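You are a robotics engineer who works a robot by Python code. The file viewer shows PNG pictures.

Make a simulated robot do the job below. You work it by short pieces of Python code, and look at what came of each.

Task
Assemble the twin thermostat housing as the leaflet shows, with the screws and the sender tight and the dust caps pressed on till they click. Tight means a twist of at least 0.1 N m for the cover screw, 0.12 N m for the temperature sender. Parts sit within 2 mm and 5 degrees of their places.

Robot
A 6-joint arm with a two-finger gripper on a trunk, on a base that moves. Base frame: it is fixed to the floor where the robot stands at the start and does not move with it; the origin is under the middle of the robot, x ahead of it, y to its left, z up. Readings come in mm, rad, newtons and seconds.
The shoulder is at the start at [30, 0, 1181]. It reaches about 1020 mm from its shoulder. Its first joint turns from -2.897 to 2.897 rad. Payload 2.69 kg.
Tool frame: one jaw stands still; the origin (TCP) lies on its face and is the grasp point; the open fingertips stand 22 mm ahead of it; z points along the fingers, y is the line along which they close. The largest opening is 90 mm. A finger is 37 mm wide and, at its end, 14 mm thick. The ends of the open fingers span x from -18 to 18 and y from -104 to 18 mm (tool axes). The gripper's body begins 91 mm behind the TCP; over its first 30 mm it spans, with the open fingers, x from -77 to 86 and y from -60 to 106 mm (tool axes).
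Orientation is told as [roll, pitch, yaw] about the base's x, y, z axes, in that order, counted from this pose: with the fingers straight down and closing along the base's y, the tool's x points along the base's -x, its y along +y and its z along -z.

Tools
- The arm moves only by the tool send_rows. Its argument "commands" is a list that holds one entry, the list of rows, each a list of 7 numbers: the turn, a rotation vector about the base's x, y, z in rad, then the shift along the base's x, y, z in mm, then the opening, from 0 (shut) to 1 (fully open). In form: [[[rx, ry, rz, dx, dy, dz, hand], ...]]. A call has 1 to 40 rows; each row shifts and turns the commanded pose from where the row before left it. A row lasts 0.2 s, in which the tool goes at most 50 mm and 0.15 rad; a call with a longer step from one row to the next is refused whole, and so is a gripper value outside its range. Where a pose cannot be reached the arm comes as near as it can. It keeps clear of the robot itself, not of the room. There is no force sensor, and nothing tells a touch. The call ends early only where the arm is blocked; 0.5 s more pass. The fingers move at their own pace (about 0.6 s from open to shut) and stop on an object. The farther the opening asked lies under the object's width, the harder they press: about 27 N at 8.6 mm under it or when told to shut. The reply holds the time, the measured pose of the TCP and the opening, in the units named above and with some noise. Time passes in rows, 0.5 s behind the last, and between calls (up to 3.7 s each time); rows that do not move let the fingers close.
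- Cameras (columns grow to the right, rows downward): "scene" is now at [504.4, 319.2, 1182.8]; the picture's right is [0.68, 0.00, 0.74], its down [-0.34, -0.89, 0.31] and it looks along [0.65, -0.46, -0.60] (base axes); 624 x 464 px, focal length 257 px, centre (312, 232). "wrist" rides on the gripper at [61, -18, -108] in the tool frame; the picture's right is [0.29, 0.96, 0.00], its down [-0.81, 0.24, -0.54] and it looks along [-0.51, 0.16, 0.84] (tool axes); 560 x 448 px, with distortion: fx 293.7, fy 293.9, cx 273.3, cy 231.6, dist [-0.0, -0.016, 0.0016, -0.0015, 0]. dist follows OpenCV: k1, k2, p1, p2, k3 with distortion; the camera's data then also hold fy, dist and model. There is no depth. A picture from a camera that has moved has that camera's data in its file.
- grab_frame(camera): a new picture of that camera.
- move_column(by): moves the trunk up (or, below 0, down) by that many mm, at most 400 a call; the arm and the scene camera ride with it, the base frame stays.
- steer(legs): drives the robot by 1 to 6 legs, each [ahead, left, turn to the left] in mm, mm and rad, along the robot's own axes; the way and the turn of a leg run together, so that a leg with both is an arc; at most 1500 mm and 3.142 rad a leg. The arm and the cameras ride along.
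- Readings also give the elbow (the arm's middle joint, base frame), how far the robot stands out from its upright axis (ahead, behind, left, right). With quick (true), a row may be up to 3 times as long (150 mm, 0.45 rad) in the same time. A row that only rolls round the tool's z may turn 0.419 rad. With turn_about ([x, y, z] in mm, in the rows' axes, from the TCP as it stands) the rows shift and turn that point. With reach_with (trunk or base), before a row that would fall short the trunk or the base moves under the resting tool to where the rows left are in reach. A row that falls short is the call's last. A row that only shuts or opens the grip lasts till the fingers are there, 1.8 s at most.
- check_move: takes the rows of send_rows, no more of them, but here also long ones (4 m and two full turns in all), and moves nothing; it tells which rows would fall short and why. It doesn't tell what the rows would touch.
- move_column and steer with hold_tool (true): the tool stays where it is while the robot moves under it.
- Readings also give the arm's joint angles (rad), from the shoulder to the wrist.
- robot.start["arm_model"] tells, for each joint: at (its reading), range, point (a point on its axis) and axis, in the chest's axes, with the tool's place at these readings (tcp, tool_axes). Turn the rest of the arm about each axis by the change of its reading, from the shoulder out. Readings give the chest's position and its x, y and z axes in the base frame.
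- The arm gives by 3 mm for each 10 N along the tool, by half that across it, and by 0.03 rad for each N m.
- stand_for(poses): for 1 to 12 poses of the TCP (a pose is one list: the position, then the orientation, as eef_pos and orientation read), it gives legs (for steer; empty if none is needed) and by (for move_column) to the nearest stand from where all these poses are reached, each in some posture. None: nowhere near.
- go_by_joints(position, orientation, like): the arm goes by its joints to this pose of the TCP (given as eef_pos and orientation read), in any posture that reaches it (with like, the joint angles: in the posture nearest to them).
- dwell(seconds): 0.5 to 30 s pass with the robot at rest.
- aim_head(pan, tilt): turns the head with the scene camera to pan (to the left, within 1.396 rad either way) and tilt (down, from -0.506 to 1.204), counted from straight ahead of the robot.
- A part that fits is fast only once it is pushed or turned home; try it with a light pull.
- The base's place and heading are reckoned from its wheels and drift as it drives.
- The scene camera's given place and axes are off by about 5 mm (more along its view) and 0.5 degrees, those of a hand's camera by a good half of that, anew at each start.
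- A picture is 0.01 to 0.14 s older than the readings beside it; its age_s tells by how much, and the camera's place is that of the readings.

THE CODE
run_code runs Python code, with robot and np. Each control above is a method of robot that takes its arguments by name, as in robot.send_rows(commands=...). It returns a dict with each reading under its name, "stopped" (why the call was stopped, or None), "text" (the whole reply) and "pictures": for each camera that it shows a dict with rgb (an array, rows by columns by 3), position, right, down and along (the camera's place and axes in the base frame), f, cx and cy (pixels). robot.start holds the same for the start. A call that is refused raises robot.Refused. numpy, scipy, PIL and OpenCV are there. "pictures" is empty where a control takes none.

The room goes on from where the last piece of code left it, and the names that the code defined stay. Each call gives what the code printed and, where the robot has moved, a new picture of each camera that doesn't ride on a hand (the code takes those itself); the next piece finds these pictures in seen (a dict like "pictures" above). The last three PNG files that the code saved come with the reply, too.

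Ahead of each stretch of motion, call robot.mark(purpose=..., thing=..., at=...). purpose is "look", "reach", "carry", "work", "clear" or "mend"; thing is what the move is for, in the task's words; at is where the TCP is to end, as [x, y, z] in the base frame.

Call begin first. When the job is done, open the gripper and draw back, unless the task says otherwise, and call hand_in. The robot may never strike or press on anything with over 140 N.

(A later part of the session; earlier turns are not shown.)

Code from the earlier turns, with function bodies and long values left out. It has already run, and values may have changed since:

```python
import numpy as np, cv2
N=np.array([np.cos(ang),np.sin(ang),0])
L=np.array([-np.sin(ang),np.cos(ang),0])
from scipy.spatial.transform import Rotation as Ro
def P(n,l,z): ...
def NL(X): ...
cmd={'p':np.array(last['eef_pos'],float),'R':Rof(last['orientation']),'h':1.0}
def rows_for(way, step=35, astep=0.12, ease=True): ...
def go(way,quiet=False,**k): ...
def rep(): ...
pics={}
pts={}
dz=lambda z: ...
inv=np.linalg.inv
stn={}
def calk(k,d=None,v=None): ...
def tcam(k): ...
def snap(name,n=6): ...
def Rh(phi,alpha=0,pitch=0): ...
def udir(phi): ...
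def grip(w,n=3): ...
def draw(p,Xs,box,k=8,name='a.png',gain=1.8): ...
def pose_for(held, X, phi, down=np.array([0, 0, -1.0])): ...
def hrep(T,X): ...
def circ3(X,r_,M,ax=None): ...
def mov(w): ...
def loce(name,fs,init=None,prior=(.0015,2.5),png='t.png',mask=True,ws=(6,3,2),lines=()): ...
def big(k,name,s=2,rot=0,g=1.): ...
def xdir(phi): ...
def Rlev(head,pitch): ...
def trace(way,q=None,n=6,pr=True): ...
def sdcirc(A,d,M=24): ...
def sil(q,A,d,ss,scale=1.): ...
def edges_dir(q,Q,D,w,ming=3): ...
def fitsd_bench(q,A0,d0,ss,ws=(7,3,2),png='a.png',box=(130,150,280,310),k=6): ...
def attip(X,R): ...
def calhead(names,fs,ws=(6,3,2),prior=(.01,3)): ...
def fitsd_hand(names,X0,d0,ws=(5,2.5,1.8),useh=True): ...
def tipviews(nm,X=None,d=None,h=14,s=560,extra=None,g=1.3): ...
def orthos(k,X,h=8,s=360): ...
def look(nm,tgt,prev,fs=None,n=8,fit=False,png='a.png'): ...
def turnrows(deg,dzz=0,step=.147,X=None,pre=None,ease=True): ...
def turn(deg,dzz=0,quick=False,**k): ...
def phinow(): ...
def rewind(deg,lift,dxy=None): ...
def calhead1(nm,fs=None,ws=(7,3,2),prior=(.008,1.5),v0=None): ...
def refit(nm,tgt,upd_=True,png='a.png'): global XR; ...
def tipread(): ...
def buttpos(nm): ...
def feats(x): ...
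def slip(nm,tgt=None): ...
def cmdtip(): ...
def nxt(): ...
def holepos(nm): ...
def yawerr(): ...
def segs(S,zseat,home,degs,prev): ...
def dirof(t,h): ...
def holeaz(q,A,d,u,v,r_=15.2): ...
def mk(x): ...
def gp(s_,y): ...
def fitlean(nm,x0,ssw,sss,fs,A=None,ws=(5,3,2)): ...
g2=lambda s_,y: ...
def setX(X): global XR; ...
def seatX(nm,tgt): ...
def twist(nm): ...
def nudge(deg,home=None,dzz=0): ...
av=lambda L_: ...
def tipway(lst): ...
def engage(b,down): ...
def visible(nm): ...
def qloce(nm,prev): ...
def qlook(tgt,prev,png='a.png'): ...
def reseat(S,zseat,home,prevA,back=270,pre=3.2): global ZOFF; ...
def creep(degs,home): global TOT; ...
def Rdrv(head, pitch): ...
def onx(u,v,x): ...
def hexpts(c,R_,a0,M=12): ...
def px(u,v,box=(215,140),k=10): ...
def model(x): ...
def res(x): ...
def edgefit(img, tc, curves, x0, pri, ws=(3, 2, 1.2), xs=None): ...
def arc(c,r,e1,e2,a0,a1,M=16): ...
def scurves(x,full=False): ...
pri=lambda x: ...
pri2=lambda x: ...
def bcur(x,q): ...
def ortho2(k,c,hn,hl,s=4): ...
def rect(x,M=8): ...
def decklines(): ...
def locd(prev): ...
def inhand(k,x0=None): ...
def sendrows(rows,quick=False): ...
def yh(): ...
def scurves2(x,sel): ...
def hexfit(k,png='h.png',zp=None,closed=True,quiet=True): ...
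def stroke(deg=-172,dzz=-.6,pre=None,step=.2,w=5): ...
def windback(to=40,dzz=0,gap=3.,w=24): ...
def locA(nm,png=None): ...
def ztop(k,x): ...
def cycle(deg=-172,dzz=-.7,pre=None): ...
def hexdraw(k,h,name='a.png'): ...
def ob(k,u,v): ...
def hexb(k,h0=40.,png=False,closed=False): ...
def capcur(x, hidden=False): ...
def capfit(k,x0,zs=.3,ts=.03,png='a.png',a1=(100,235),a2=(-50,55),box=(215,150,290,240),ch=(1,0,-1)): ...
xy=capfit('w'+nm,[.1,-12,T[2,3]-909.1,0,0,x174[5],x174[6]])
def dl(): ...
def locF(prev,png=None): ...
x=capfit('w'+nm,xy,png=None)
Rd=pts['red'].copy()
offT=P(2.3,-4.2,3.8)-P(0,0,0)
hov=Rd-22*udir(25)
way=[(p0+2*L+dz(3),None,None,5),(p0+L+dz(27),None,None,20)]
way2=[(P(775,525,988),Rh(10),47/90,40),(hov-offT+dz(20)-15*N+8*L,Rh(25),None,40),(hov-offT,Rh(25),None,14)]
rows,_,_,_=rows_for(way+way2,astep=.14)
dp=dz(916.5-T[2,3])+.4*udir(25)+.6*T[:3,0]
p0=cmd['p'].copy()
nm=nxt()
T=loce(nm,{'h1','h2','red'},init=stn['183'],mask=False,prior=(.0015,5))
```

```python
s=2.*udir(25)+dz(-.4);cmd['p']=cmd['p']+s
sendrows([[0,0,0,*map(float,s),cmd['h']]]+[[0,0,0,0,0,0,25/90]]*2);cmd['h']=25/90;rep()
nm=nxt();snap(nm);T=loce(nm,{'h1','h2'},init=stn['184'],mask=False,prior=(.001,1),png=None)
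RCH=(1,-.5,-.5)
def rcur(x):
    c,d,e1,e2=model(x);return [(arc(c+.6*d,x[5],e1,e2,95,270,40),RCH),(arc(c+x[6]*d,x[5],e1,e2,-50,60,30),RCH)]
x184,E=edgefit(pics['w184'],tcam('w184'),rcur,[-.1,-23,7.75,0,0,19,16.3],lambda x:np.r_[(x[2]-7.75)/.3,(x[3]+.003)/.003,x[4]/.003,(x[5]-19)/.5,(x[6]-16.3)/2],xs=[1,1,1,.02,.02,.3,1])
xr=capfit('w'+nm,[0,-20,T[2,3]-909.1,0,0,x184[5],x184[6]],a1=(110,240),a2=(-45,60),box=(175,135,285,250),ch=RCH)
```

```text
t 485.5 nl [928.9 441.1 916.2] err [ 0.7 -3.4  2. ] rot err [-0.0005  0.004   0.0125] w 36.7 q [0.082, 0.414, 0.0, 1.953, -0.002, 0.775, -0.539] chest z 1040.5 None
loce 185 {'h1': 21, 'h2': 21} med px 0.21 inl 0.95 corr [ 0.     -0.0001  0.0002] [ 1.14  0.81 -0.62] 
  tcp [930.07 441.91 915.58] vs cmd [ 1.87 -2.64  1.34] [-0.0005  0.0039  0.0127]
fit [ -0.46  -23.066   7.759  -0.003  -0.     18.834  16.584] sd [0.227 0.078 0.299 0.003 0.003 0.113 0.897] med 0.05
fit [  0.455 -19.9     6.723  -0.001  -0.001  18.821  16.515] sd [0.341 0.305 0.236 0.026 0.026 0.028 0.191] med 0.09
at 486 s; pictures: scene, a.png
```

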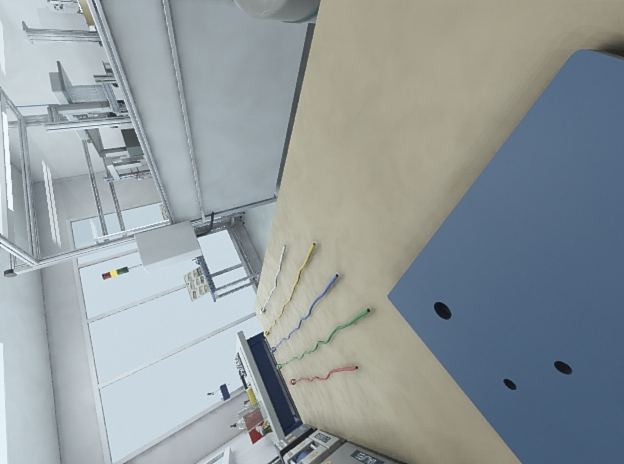

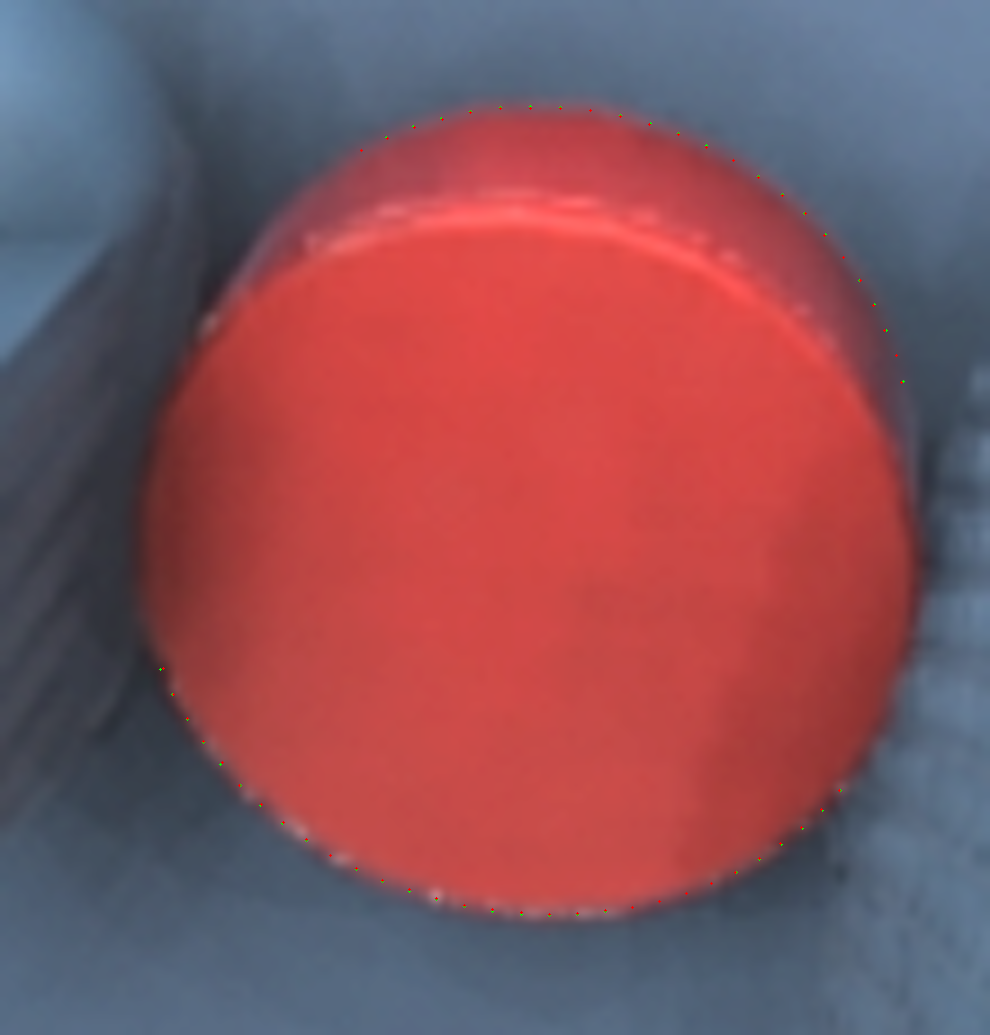

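```python
c,d,e1,e2=model(xr);held={'X':c+16.4*d,'d':d};print(held)
pg,Rg=pose_for(held,pts['spig']+dz(8),25)
off=P(-.2,-2.7,3)-P(0,0,0);g=NL(pg-off)
Rc=Ro.from_rotvec([0,0,-.011]).as_matrix()@Rg
way=[(cmd['p']+dz(25),None,None,14),(P(900,475,1005),None,None,40),(P(850,565,1058),Rc,None,45),(P(g[0]+3,g[1]-10,g[2]+12),None,None,35),(pg-off,None,None,10)]
rows,_,_,_=rows_for(way);print(len(rows),robot.check_move(commands=[rows])['text'][:300])
robot.mark(purpose='carry',thing='red dust cap',at=[float(a) for a in pg])
go(way)
nm=nxt();snap(nm)
T=loce(nm,{'bFL','bFR','bBR','bBL','cdR','cdL'},init=stn['177'],prior=(.002,3),lines=dl())
x=capfit('w'+nm,xr,a1=(110,240),a2=(-45,60),box=(175,115,285,250),ch=RCH);hrep(T,pts['spig'])
```

```text
{'X': array([  0.43672151, -19.91059349,  23.12313674]), 'd': array([-0.00113135, -0.00065418,  0.99999915])}
12 every row is in reach
t 489.0 nl [ 817.7  664.3 1047.8] err [ 1.7 -1.2  3.8] rot err [ 0.0005 -0.0011  0.0115] w 36.7 q [-0.447, 0.082, 0.0, 2.018, 0.003, 1.042, -0.002] chest z 1040.8 None
loce 186 {'bBR': 7, 'bFL': 20, 'cdR': 20, '_red': 48} med px 0.12 inl 0.97 corr [ 0.0002 -0.0001  0.0008] [-1.73  0.84  0.54] 
  tcp [ 815.97  665.19 1048.34] vs cmd [ 0.   -0.32  4.29] [ 0.0006 -0.0012  0.0122]
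fit [  0.463 -19.903   6.9    -0.005  -0.004  18.811  16.467] sd [0.342 0.302 0.236 0.026 0.026 0.028 0.192] med 0.08
held point - target [0.25 2.41 9.28] axis [ 0.001  0.001 -1.   ]
at 489 s; pictures: scene, t.png, a.png
```

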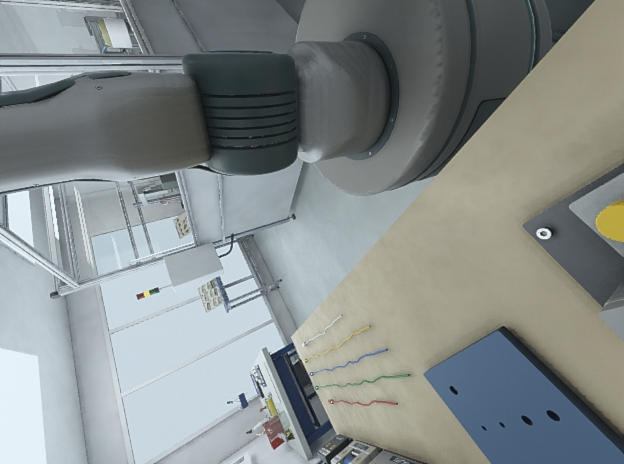

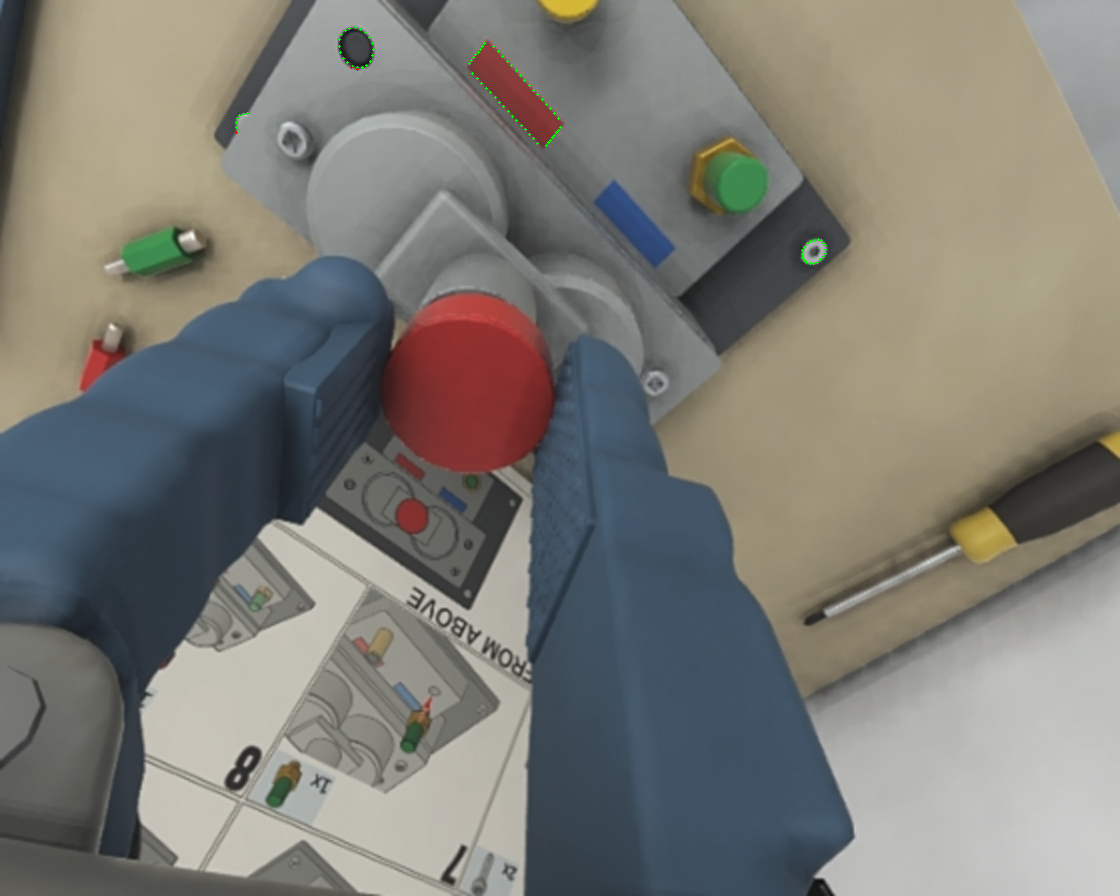

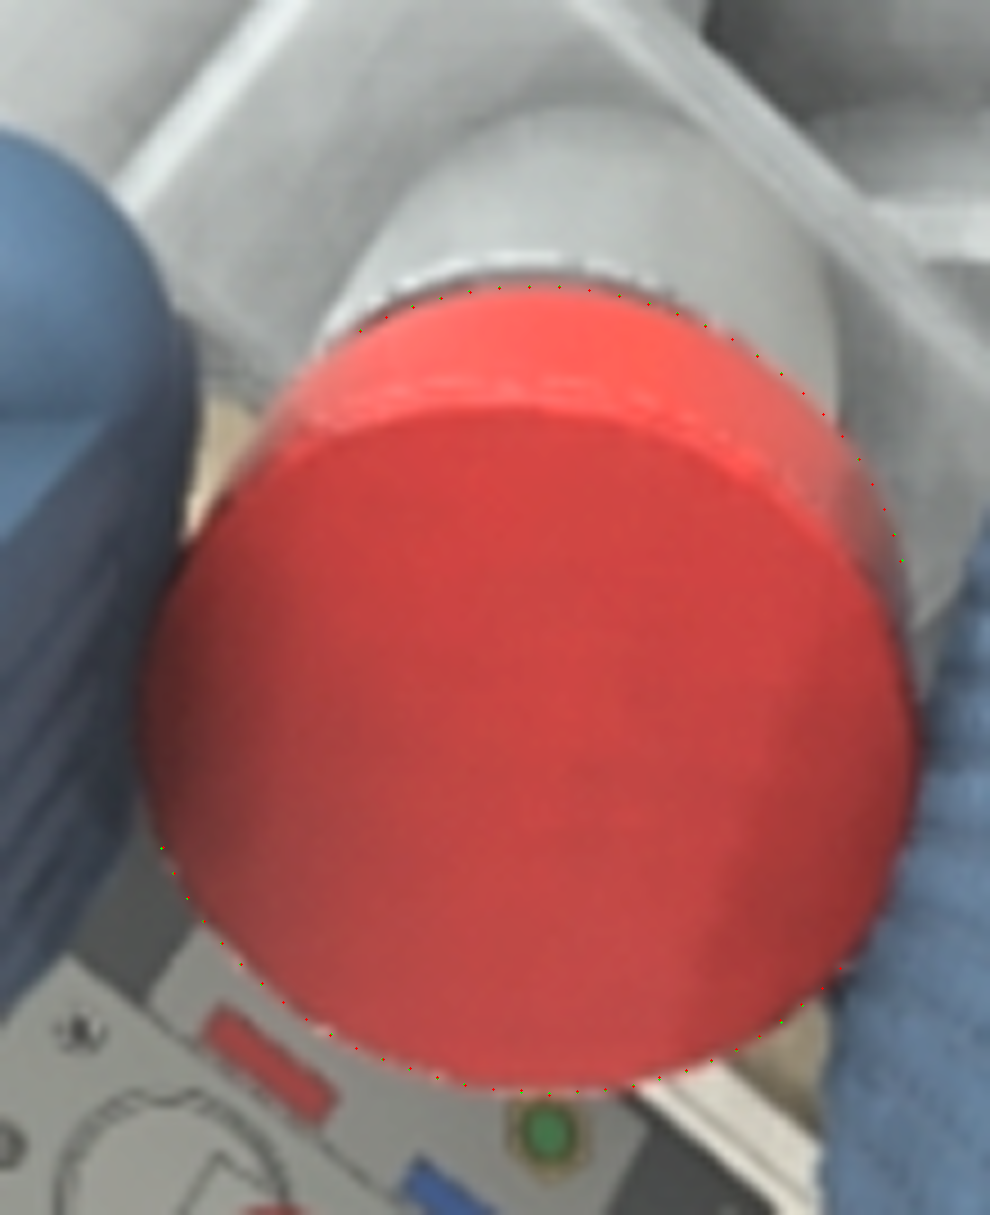

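```python
draw(calk('w'+nm),[circ3(pts['spig'],16,60)[0],circ3(pts['spig'],11.75,60)[0],circ3(pts['spig']+dz(982-1015.9),16,60)[0]],(195,115,285,190),10,'b.png',1.3)
robot.mark(purpose='carry',thing='red dust cap',at=[float(a) for a in T[:3,3]+dz(-6.3)-2.4*L])
go([(cmd['p']-2.3*L-.25*N+dz(-6.3),None,None,4)])
def locS(prev,png=None):
    nm=nxt();snap(nm);return nm,loce(nm,{'bFL','cdR'},init=stn[prev],prior=(.002,3),ws=(5,2),png=png,lines=dl(),mask=False)
nm,T=locS('186','t.png');hrep(T,pts['spig'])
```

```text
t 489.7 nl [ 817.6  660.3 1039.7] err [ 1.8 -2.9  2. ] rot err [0.0012 0.001  0.0115] w 36.7 q [-0.438, 0.086, 0.0, 2.033, 0.003, 1.025, -0.01] chest z 1040.7 None
loce 187 {'bFL': 20, 'cdR': 20, '_red': 48, '_blue': 48} med px 0.06 inl 0.99 corr [-0.     -0.0001 -0.0001] [-1.51  0.86  1.64] 
  tcp [ 816.06  661.17 1041.34] vs cmd [ 0.34 -2.05  3.6 ] [0.0012 0.001  0.0114]
held point - target [ 0.26 -1.62  2.27] axis [-0.001  0.001 -1.   ]
at 490 s; pictures: scene, b.png, t.png
```

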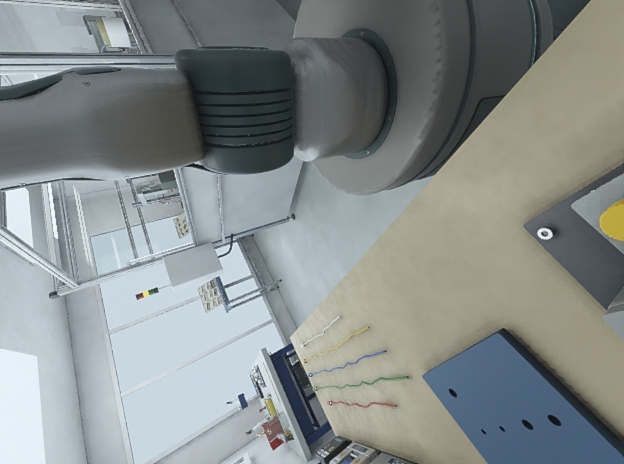

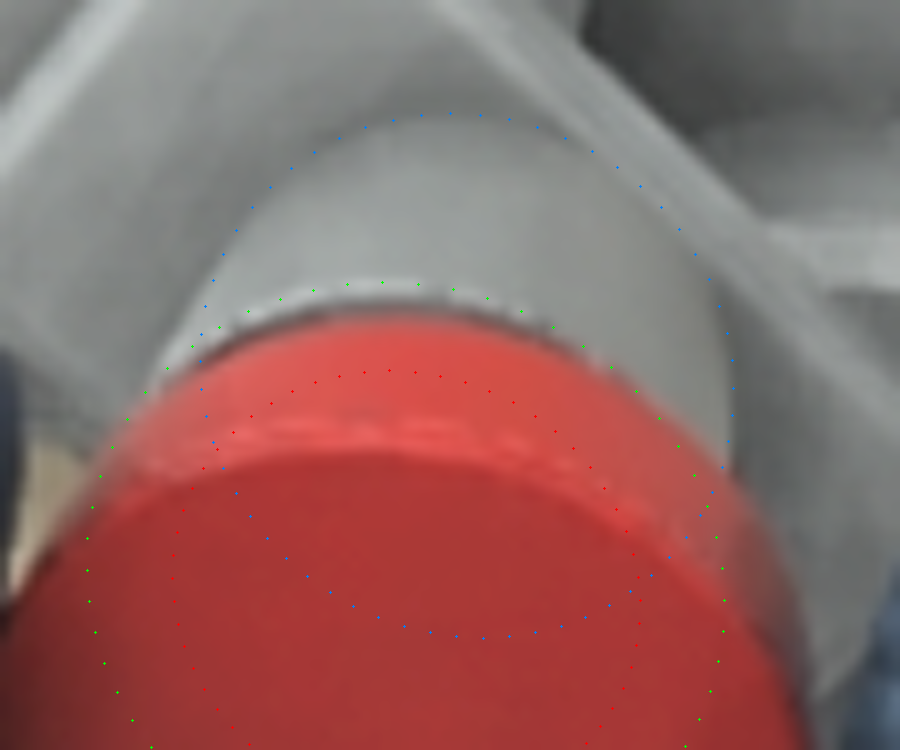

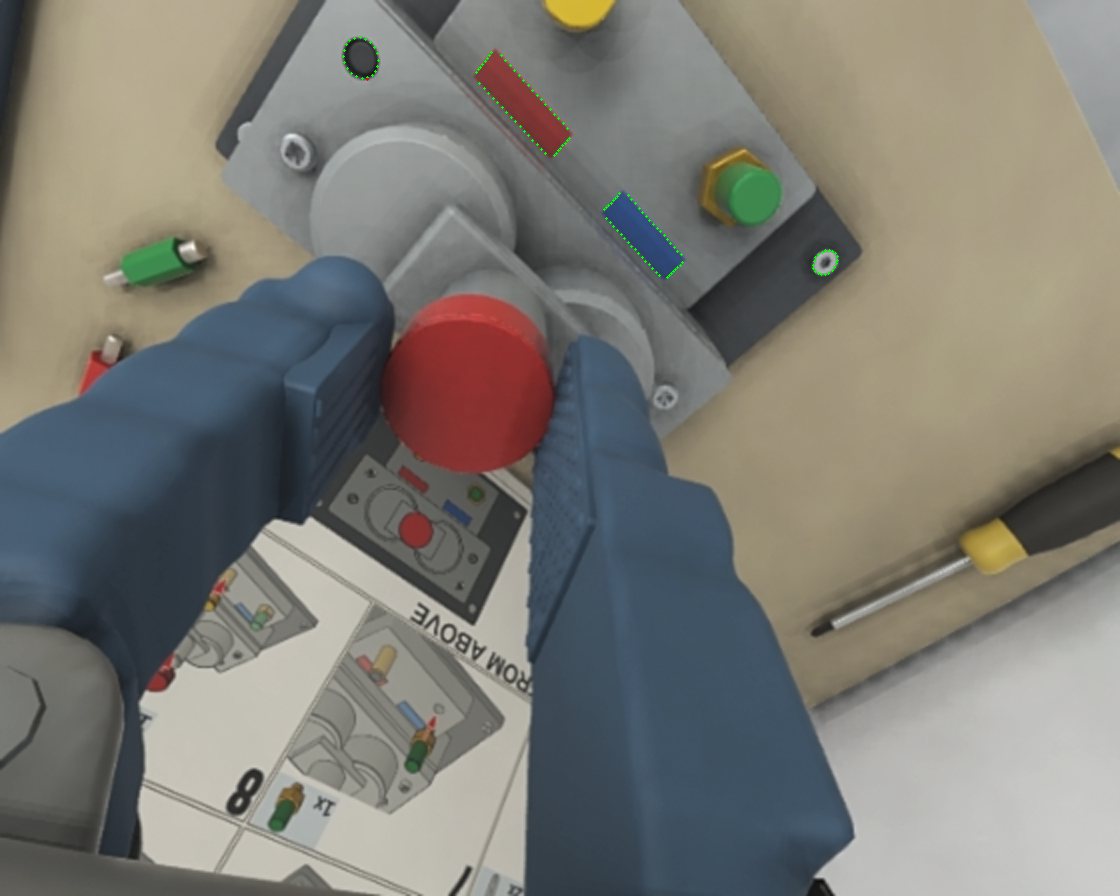

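```python
go([(cmd['p']+.8*L-.1*N+dz(-.8),None,None,4)])
nm,T=locS('187');hrep(T,pts['spig'])
```

```text
t 490.4 nl [ 817.6  660.7 1040.7] err [ 2.  -3.3  3.8] rot err [ 0.0005 -0.0011  0.0115] w 36.7 q [-0.44, 0.086, 0.0, 2.035, 0.002, 1.021, -0.009] chest z 1040.8 None
loce 188 {'bFL': 20, 'cdR': 20, '_red': 48, '_blue': 48} med px 0.09 inl 0.99 corr [-0.      0.0002  0.0002] [-1.99  0.58  0.04] 
  tcp [ 815.65  661.33 1040.74] vs cmd [ 0.03 -2.69  3.79] [ 0.0004 -0.0009  0.0117]
held point - target [-0.09 -1.47  1.69] axis [ 0.001  0.001 -1.   ]
at 490 s; pictures: scene
```

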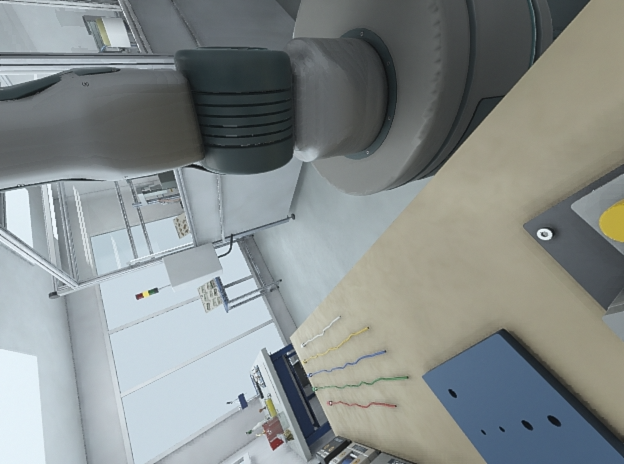

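```python
go([(cmd['p']+1.3*L+dz(-.7),None,None,4)])
nm,T=locS('188');hrep(T,pts['spig'])
```

```text
t 491.0 nl [ 816.7  662.  1039.2] err [ 1.1 -3.3  3. ] rot err [0.0002 0.0009 0.0115] w 36.7 q [-0.443, 0.087, 0.0, 2.037, 0.002, 1.019, -0.005] chest z 1040.8 None
loce 189 {'bFL': 20, 'cdR': 20, '_red': 48, '_blue': 48} med px 0.07 inl 1.00 corr [ 0.0001 -0.     -0.0001] [-1.34  0.65  0.19] 
  tcp [ 815.35  662.66 1039.39] vs cmd [-0.27 -2.65  3.14] [0.0003 0.0009 0.0114]
held point - target [-0.44 -0.15  0.34] axis [-0.001  0.    -1.   ]
at 491 s; pictures: scene
```

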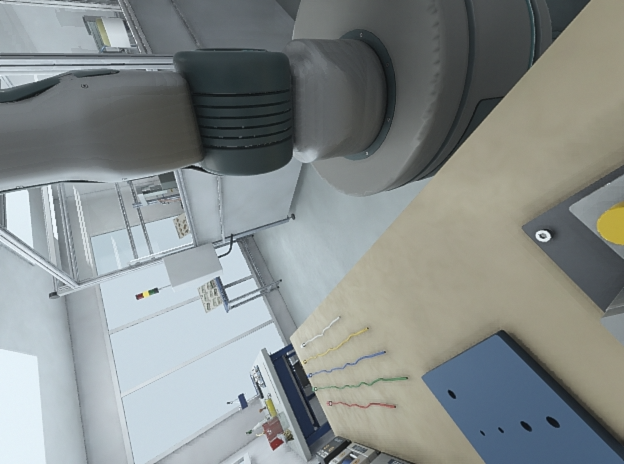

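```python
robot.mark(purpose='carry',thing='red dust cap',at=[float(a) for a in T[:3,3]+dz(-7)])
go([(cmd['p']+.2*N+dz(-7),None,None,3.5)],ease=False)
nm,T=locS('189');hrep(T,pts['spig']);x=capfit('w'+nm,xr,a1=(110,240),a2=(-45,60),png=None,ch=RCH)
```

```text
t 491.9 nl [ 816.8  661.4 1033. ] err [ 1.  -3.9  3.8] rot err [ 0.0005 -0.0011  0.0115] w 36.7 q [-0.442, 0.098, 0.0, 2.044, 0.003, 1.0, -0.009] chest z 1040.8 None
loce 190 {'bFL': 20, 'cdR': 20, '_red': 48, '_blue': 48} med px 0.07 inl 0.99 corr [-0.0001  0.      0.0002] [-0.41  0.89 -0.08] 
  tcp [ 816.38  662.3  1032.92] vs cmd [ 0.56 -3.01  3.68] [ 0.0004 -0.001   0.0117]
held point - target [ 0.64 -0.49 -6.13] axis [ 0.001  0.001 -1.   ]
fit [  0.369 -19.903   6.948  -0.001  -0.     18.808  16.448] sd [0.339 0.302 0.236 0.026 0.026 0.028 0.192] med 0.08
at 492 s; pictures: scene
```

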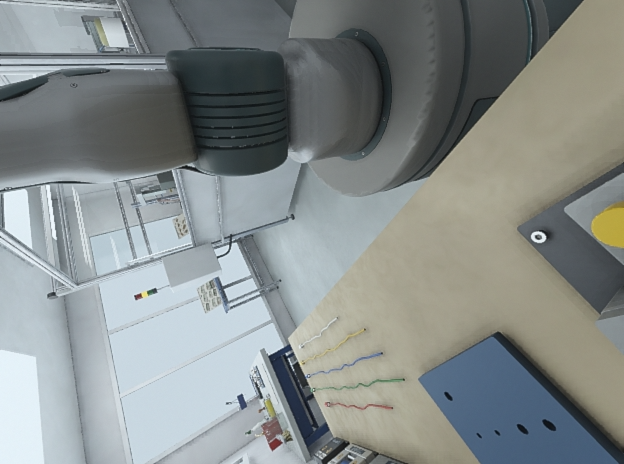

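```python
robot.mark(purpose='work',thing='red dust cap',at=[float(a) for a in T[:3,3]+dz(-9)])
go([(cmd['p']-.3*N+.3*L+dz(-16.5),None,None,3.5)])
nm,T=locS('190','t.png');hrep(T,pts['spig']);x=capfit('w'+nm,xr,a1=(110,240),a2=(-45,60),png=None,ch=RCH);print('cap top z',(T@[*x[:3],1])[2])
```

```text
t 493.6 nl [ 817.1  661.3 1023.6] err [ 1.6 -4.3 10.9] rot err [-0.0062 -0.0048  0.0075] w 36.7 q [-0.449, 0.108, 0.0, 2.061, -0.009, 0.969, 0.01] chest z 1040.7 None
loce 191 {'bFL': 20, 'cdR': 20, '_red': 48, '_blue': 48} med px 0.09 inl 0.96 corr [-0.0007 -0.0005  0.0002] [-0.96  1.53 -0.04] 
  tcp [ 816.17  662.84 1023.56] vs cmd [ 0.65 -2.77 10.82] [-0.0069 -0.0054  0.0076]
held point - target [  0.5   -0.11 -15.33] axis [ 0.007 -0.005 -1.   ]
fit [  0.11  -19.988   6.613  -0.      0.003  18.827  16.544] sd [0.338 0.302 0.235 0.026 0.026 0.028 0.191] med 0.06
cap top z 1017.0835135649072
at 494 s; pictures: scene, t.png
```

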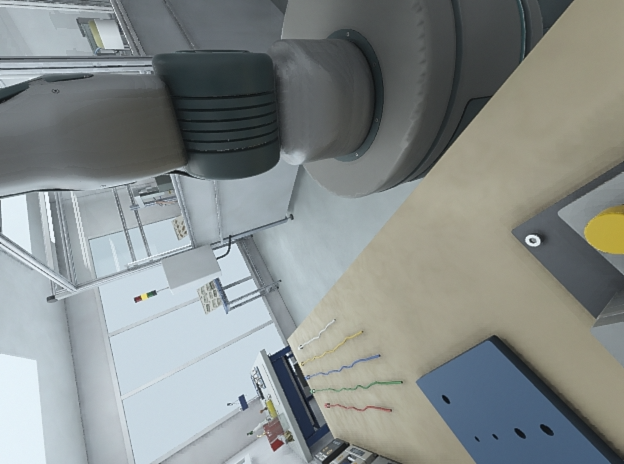

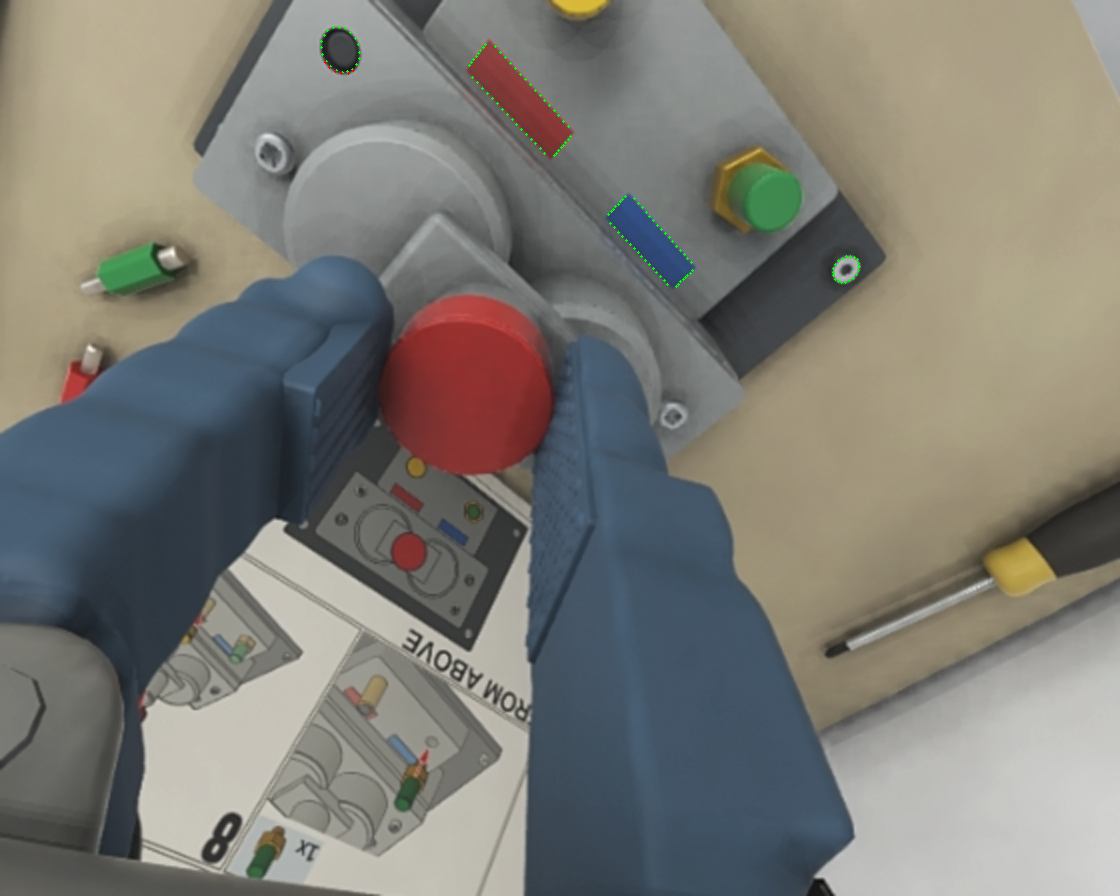

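```python
go([(cmd['p']+dz(9.9),None,None,5)])
nm,T=locS('191');hrep(T,pts['spig']);x=capfit('w'+nm,xr,a1=(110,240),a2=(-45,60),png=None,ch=RCH);print('cap top z',(T@[*x[:3],1])[2])
```

```text
t 494.3 nl [ 817.3  661.2 1023.7] err [ 1.8 -4.5  1.1] rot err [-0.0035 -0.0015  0.0095] w 36.7 q [-0.445, 0.103, 0.0, 2.061, -0.003, 0.974, 0.003] chest z 1041.1 None
loce 192 {'bFL': 20, 'cdR': 20, '_red': 48, '_blue': 48} med px 0.08 inl 0.96 corr [-0.0003 -0.0004 -0.0007] [-1.19  1.54  0.05] 
  tcp [ 816.09  662.69 1023.75] vs cmd [ 0.58 -2.92  1.11] [-0.0038 -0.0019  0.0088]
held point - target [  0.36  -0.21 -15.21] axis [ 0.003 -0.003 -1.   ]
fit [  0.05  -19.819   6.581  -0.      0.002  18.829  16.553] sd [0.338 0.302 0.235 0.026 0.026 0.028 0.191] med 0.07
cap top z 1017.2346879603665
at 494 s; pictures: scene
```

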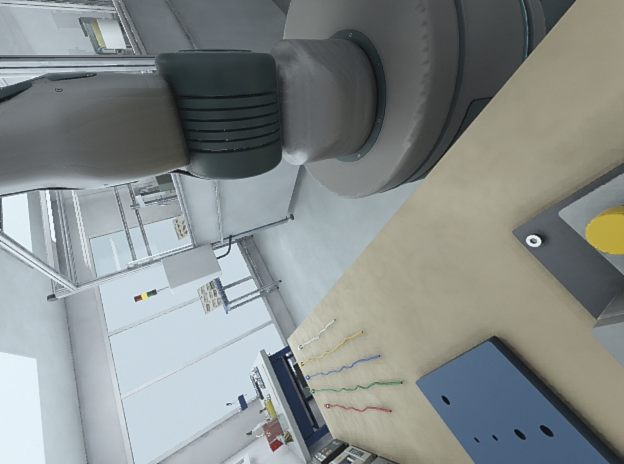

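```python
end=P(745,650,1135)
robot.mark(purpose='clear',thing='red dust cap',at=[float(a) for a in end])
grip(46,1)
p0=cmd['p'].copy()
way=[(p0-2*udir(25)+dz(3),None,None,5),(p0-udir(25)+dz(32),None,None,20),(end,Rh(10),1.,35)]
go(way)
nm=nxt();snap(nm);big('w'+nm,'a.png',2)
T=loce(nm,{'bFL','bFR','bBL','bBR','cdR','cdL'},init=stn['192'],prior=(.002,3),ws=(5,2),png='t.png',lines=dl())
```

```text
t 494.8 nl [ 818.4  663.  1025.4] err [ 2.8 -2.6  2.8] rot err [-0.0037  0.0005  0.0095] w 45.5 q [-0.447, 0.103, 0.0, 2.058, -0.005, 0.981, 0.003] chest z 1041.4 None
t 496.9 nl [ 748.5  647.8 1137.8] err [ 3.5 -2.2  2.8] rot err [-0.0042 -0.0014  0.0113] w 90.0 q [-0.492, -0.157, 0.0, 2.023, -0.003, 1.274, 0.297] chest z 1039.7 None
loce 193 {'bBR': 13, 'bFL': 20, 'bFR': 20, 'cdR': 20, '_red': 48} med px 0.10 inl 1.00 corr [ 0.     -0.0005  0.0005] [-2.07  0.63  0.43] 
  tcp [ 746.44  648.38 1138.23] vs cmd [ 1.44 -1.62  3.23] [-0.0042 -0.0019  0.0118]
at 497 s; pictures: scene, a.png, t.png
```

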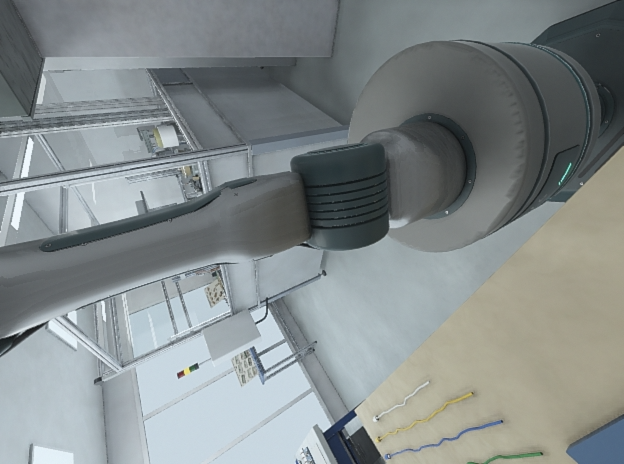

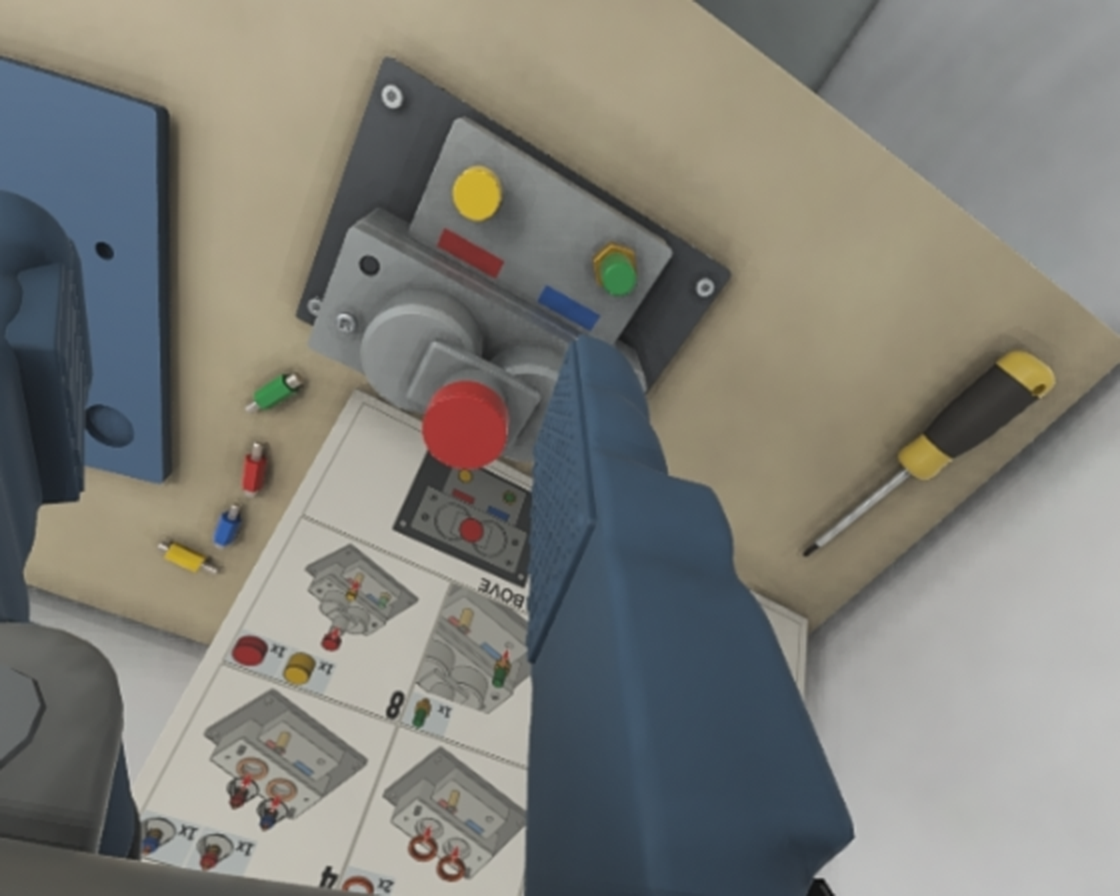

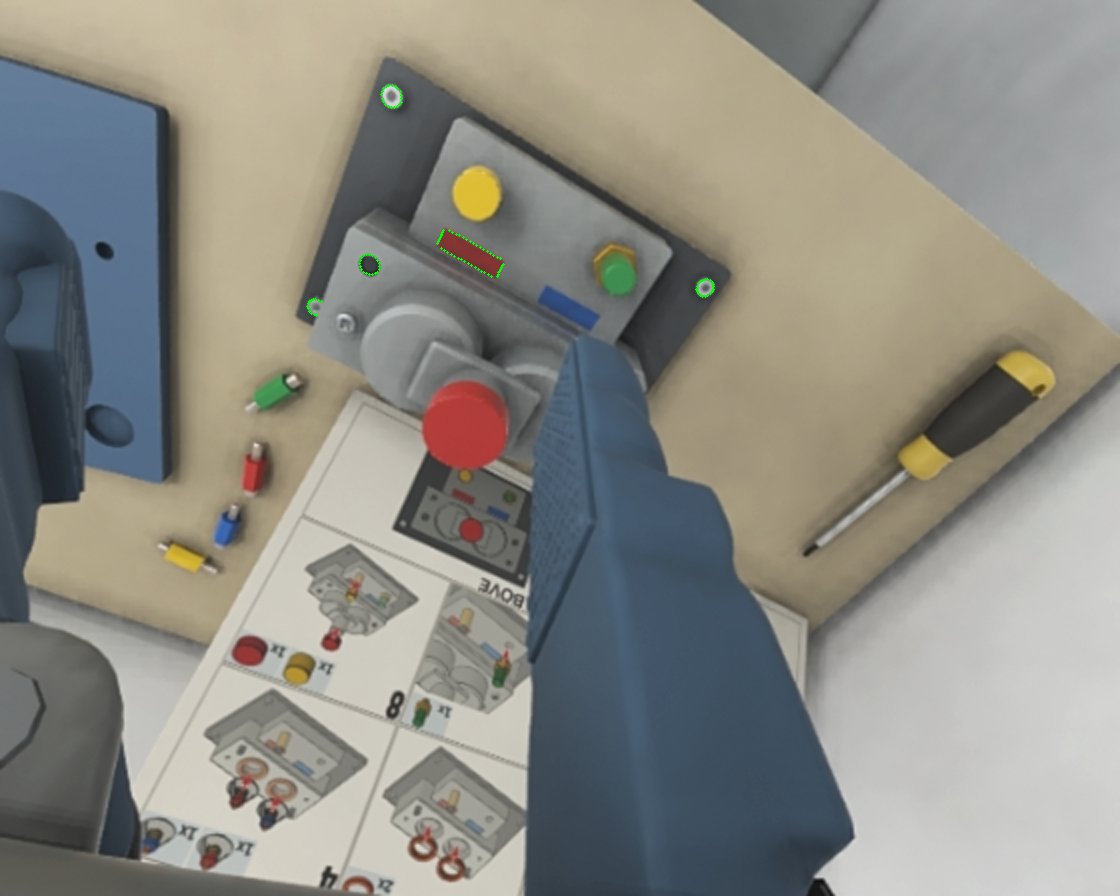

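```python
q=calk('w193')
V=[pts['snd']+12.72*(np.cos(np.radians(40+60*i))*N+np.sin(np.radians(40+60*i))*L) for i in range(7)]
H=np.vstack([np.linspace(V[i],V[i+1],6) for i in range(6)])
draw(q,[circ3(pts['spig']+dz(1.0),18.8,50)[0],circ3(pts['stub']+dz(1.0),10.9,30)[0],circ3(pts['snd']+dz(31),8.3,24)[0],H+dz(10)],(140,50,370,245),5,'a.png',1.2)
for n_,X,r_,ch in (('red',pts['spig']+dz(.8),18.8,(1,-.5,-.5)),('yellow',pts['stub']+dz(.8),10.9,(1,0,-1)),('sender',pts['snd']+dz(30.8),8.3,(-1,2,-1))):
    v=X-q['position'];v[2]=0;v/=np.linalg.norm(v);e2=np.cross([0,0,1.],v)
    x,E=edgefit(pics['w193'],q,lambda x:[(arc(X+x[0]*N+x[1]*L,r_,v,e2,-85,85,30),ch)],[0,0.],lambda x:x/10,ws=(2,1.2));print(n_,'off its place by',x.round(2))
```

```text
fit [0.868 0.112] sd [0.226 0.206] med 0.08
red off its place by [0.87 0.11]
fit [0.128 0.013] sd [0.191 0.192] med 0.01
yellow off its place by [0.13 0.01]
fit [-0.263 -0.013] sd [0.213 0.216] med 0.06
sender off its place by [-0.26 -0.01]
at 497 s; pictures: a.png
```

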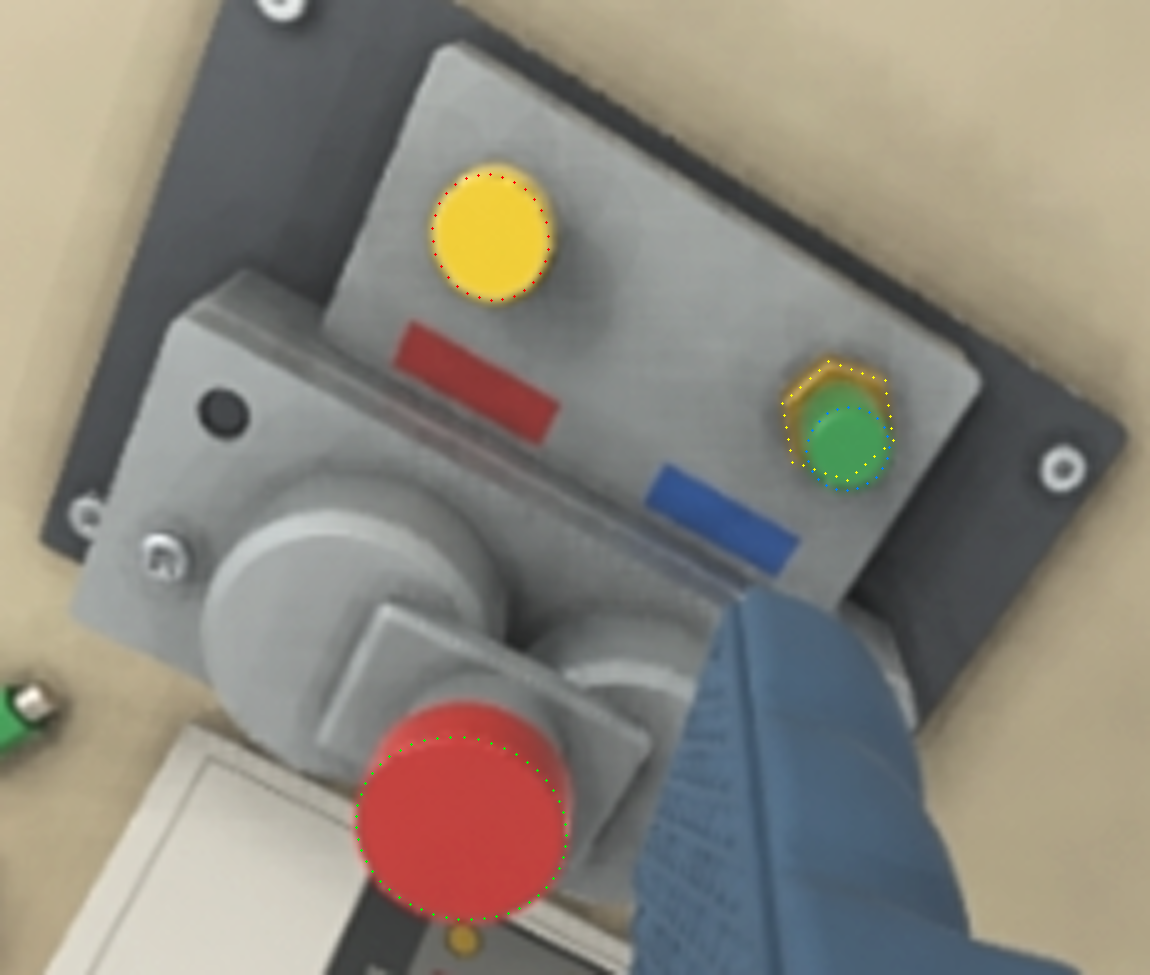

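Request:
hand_in()

```text
Handed in.
```

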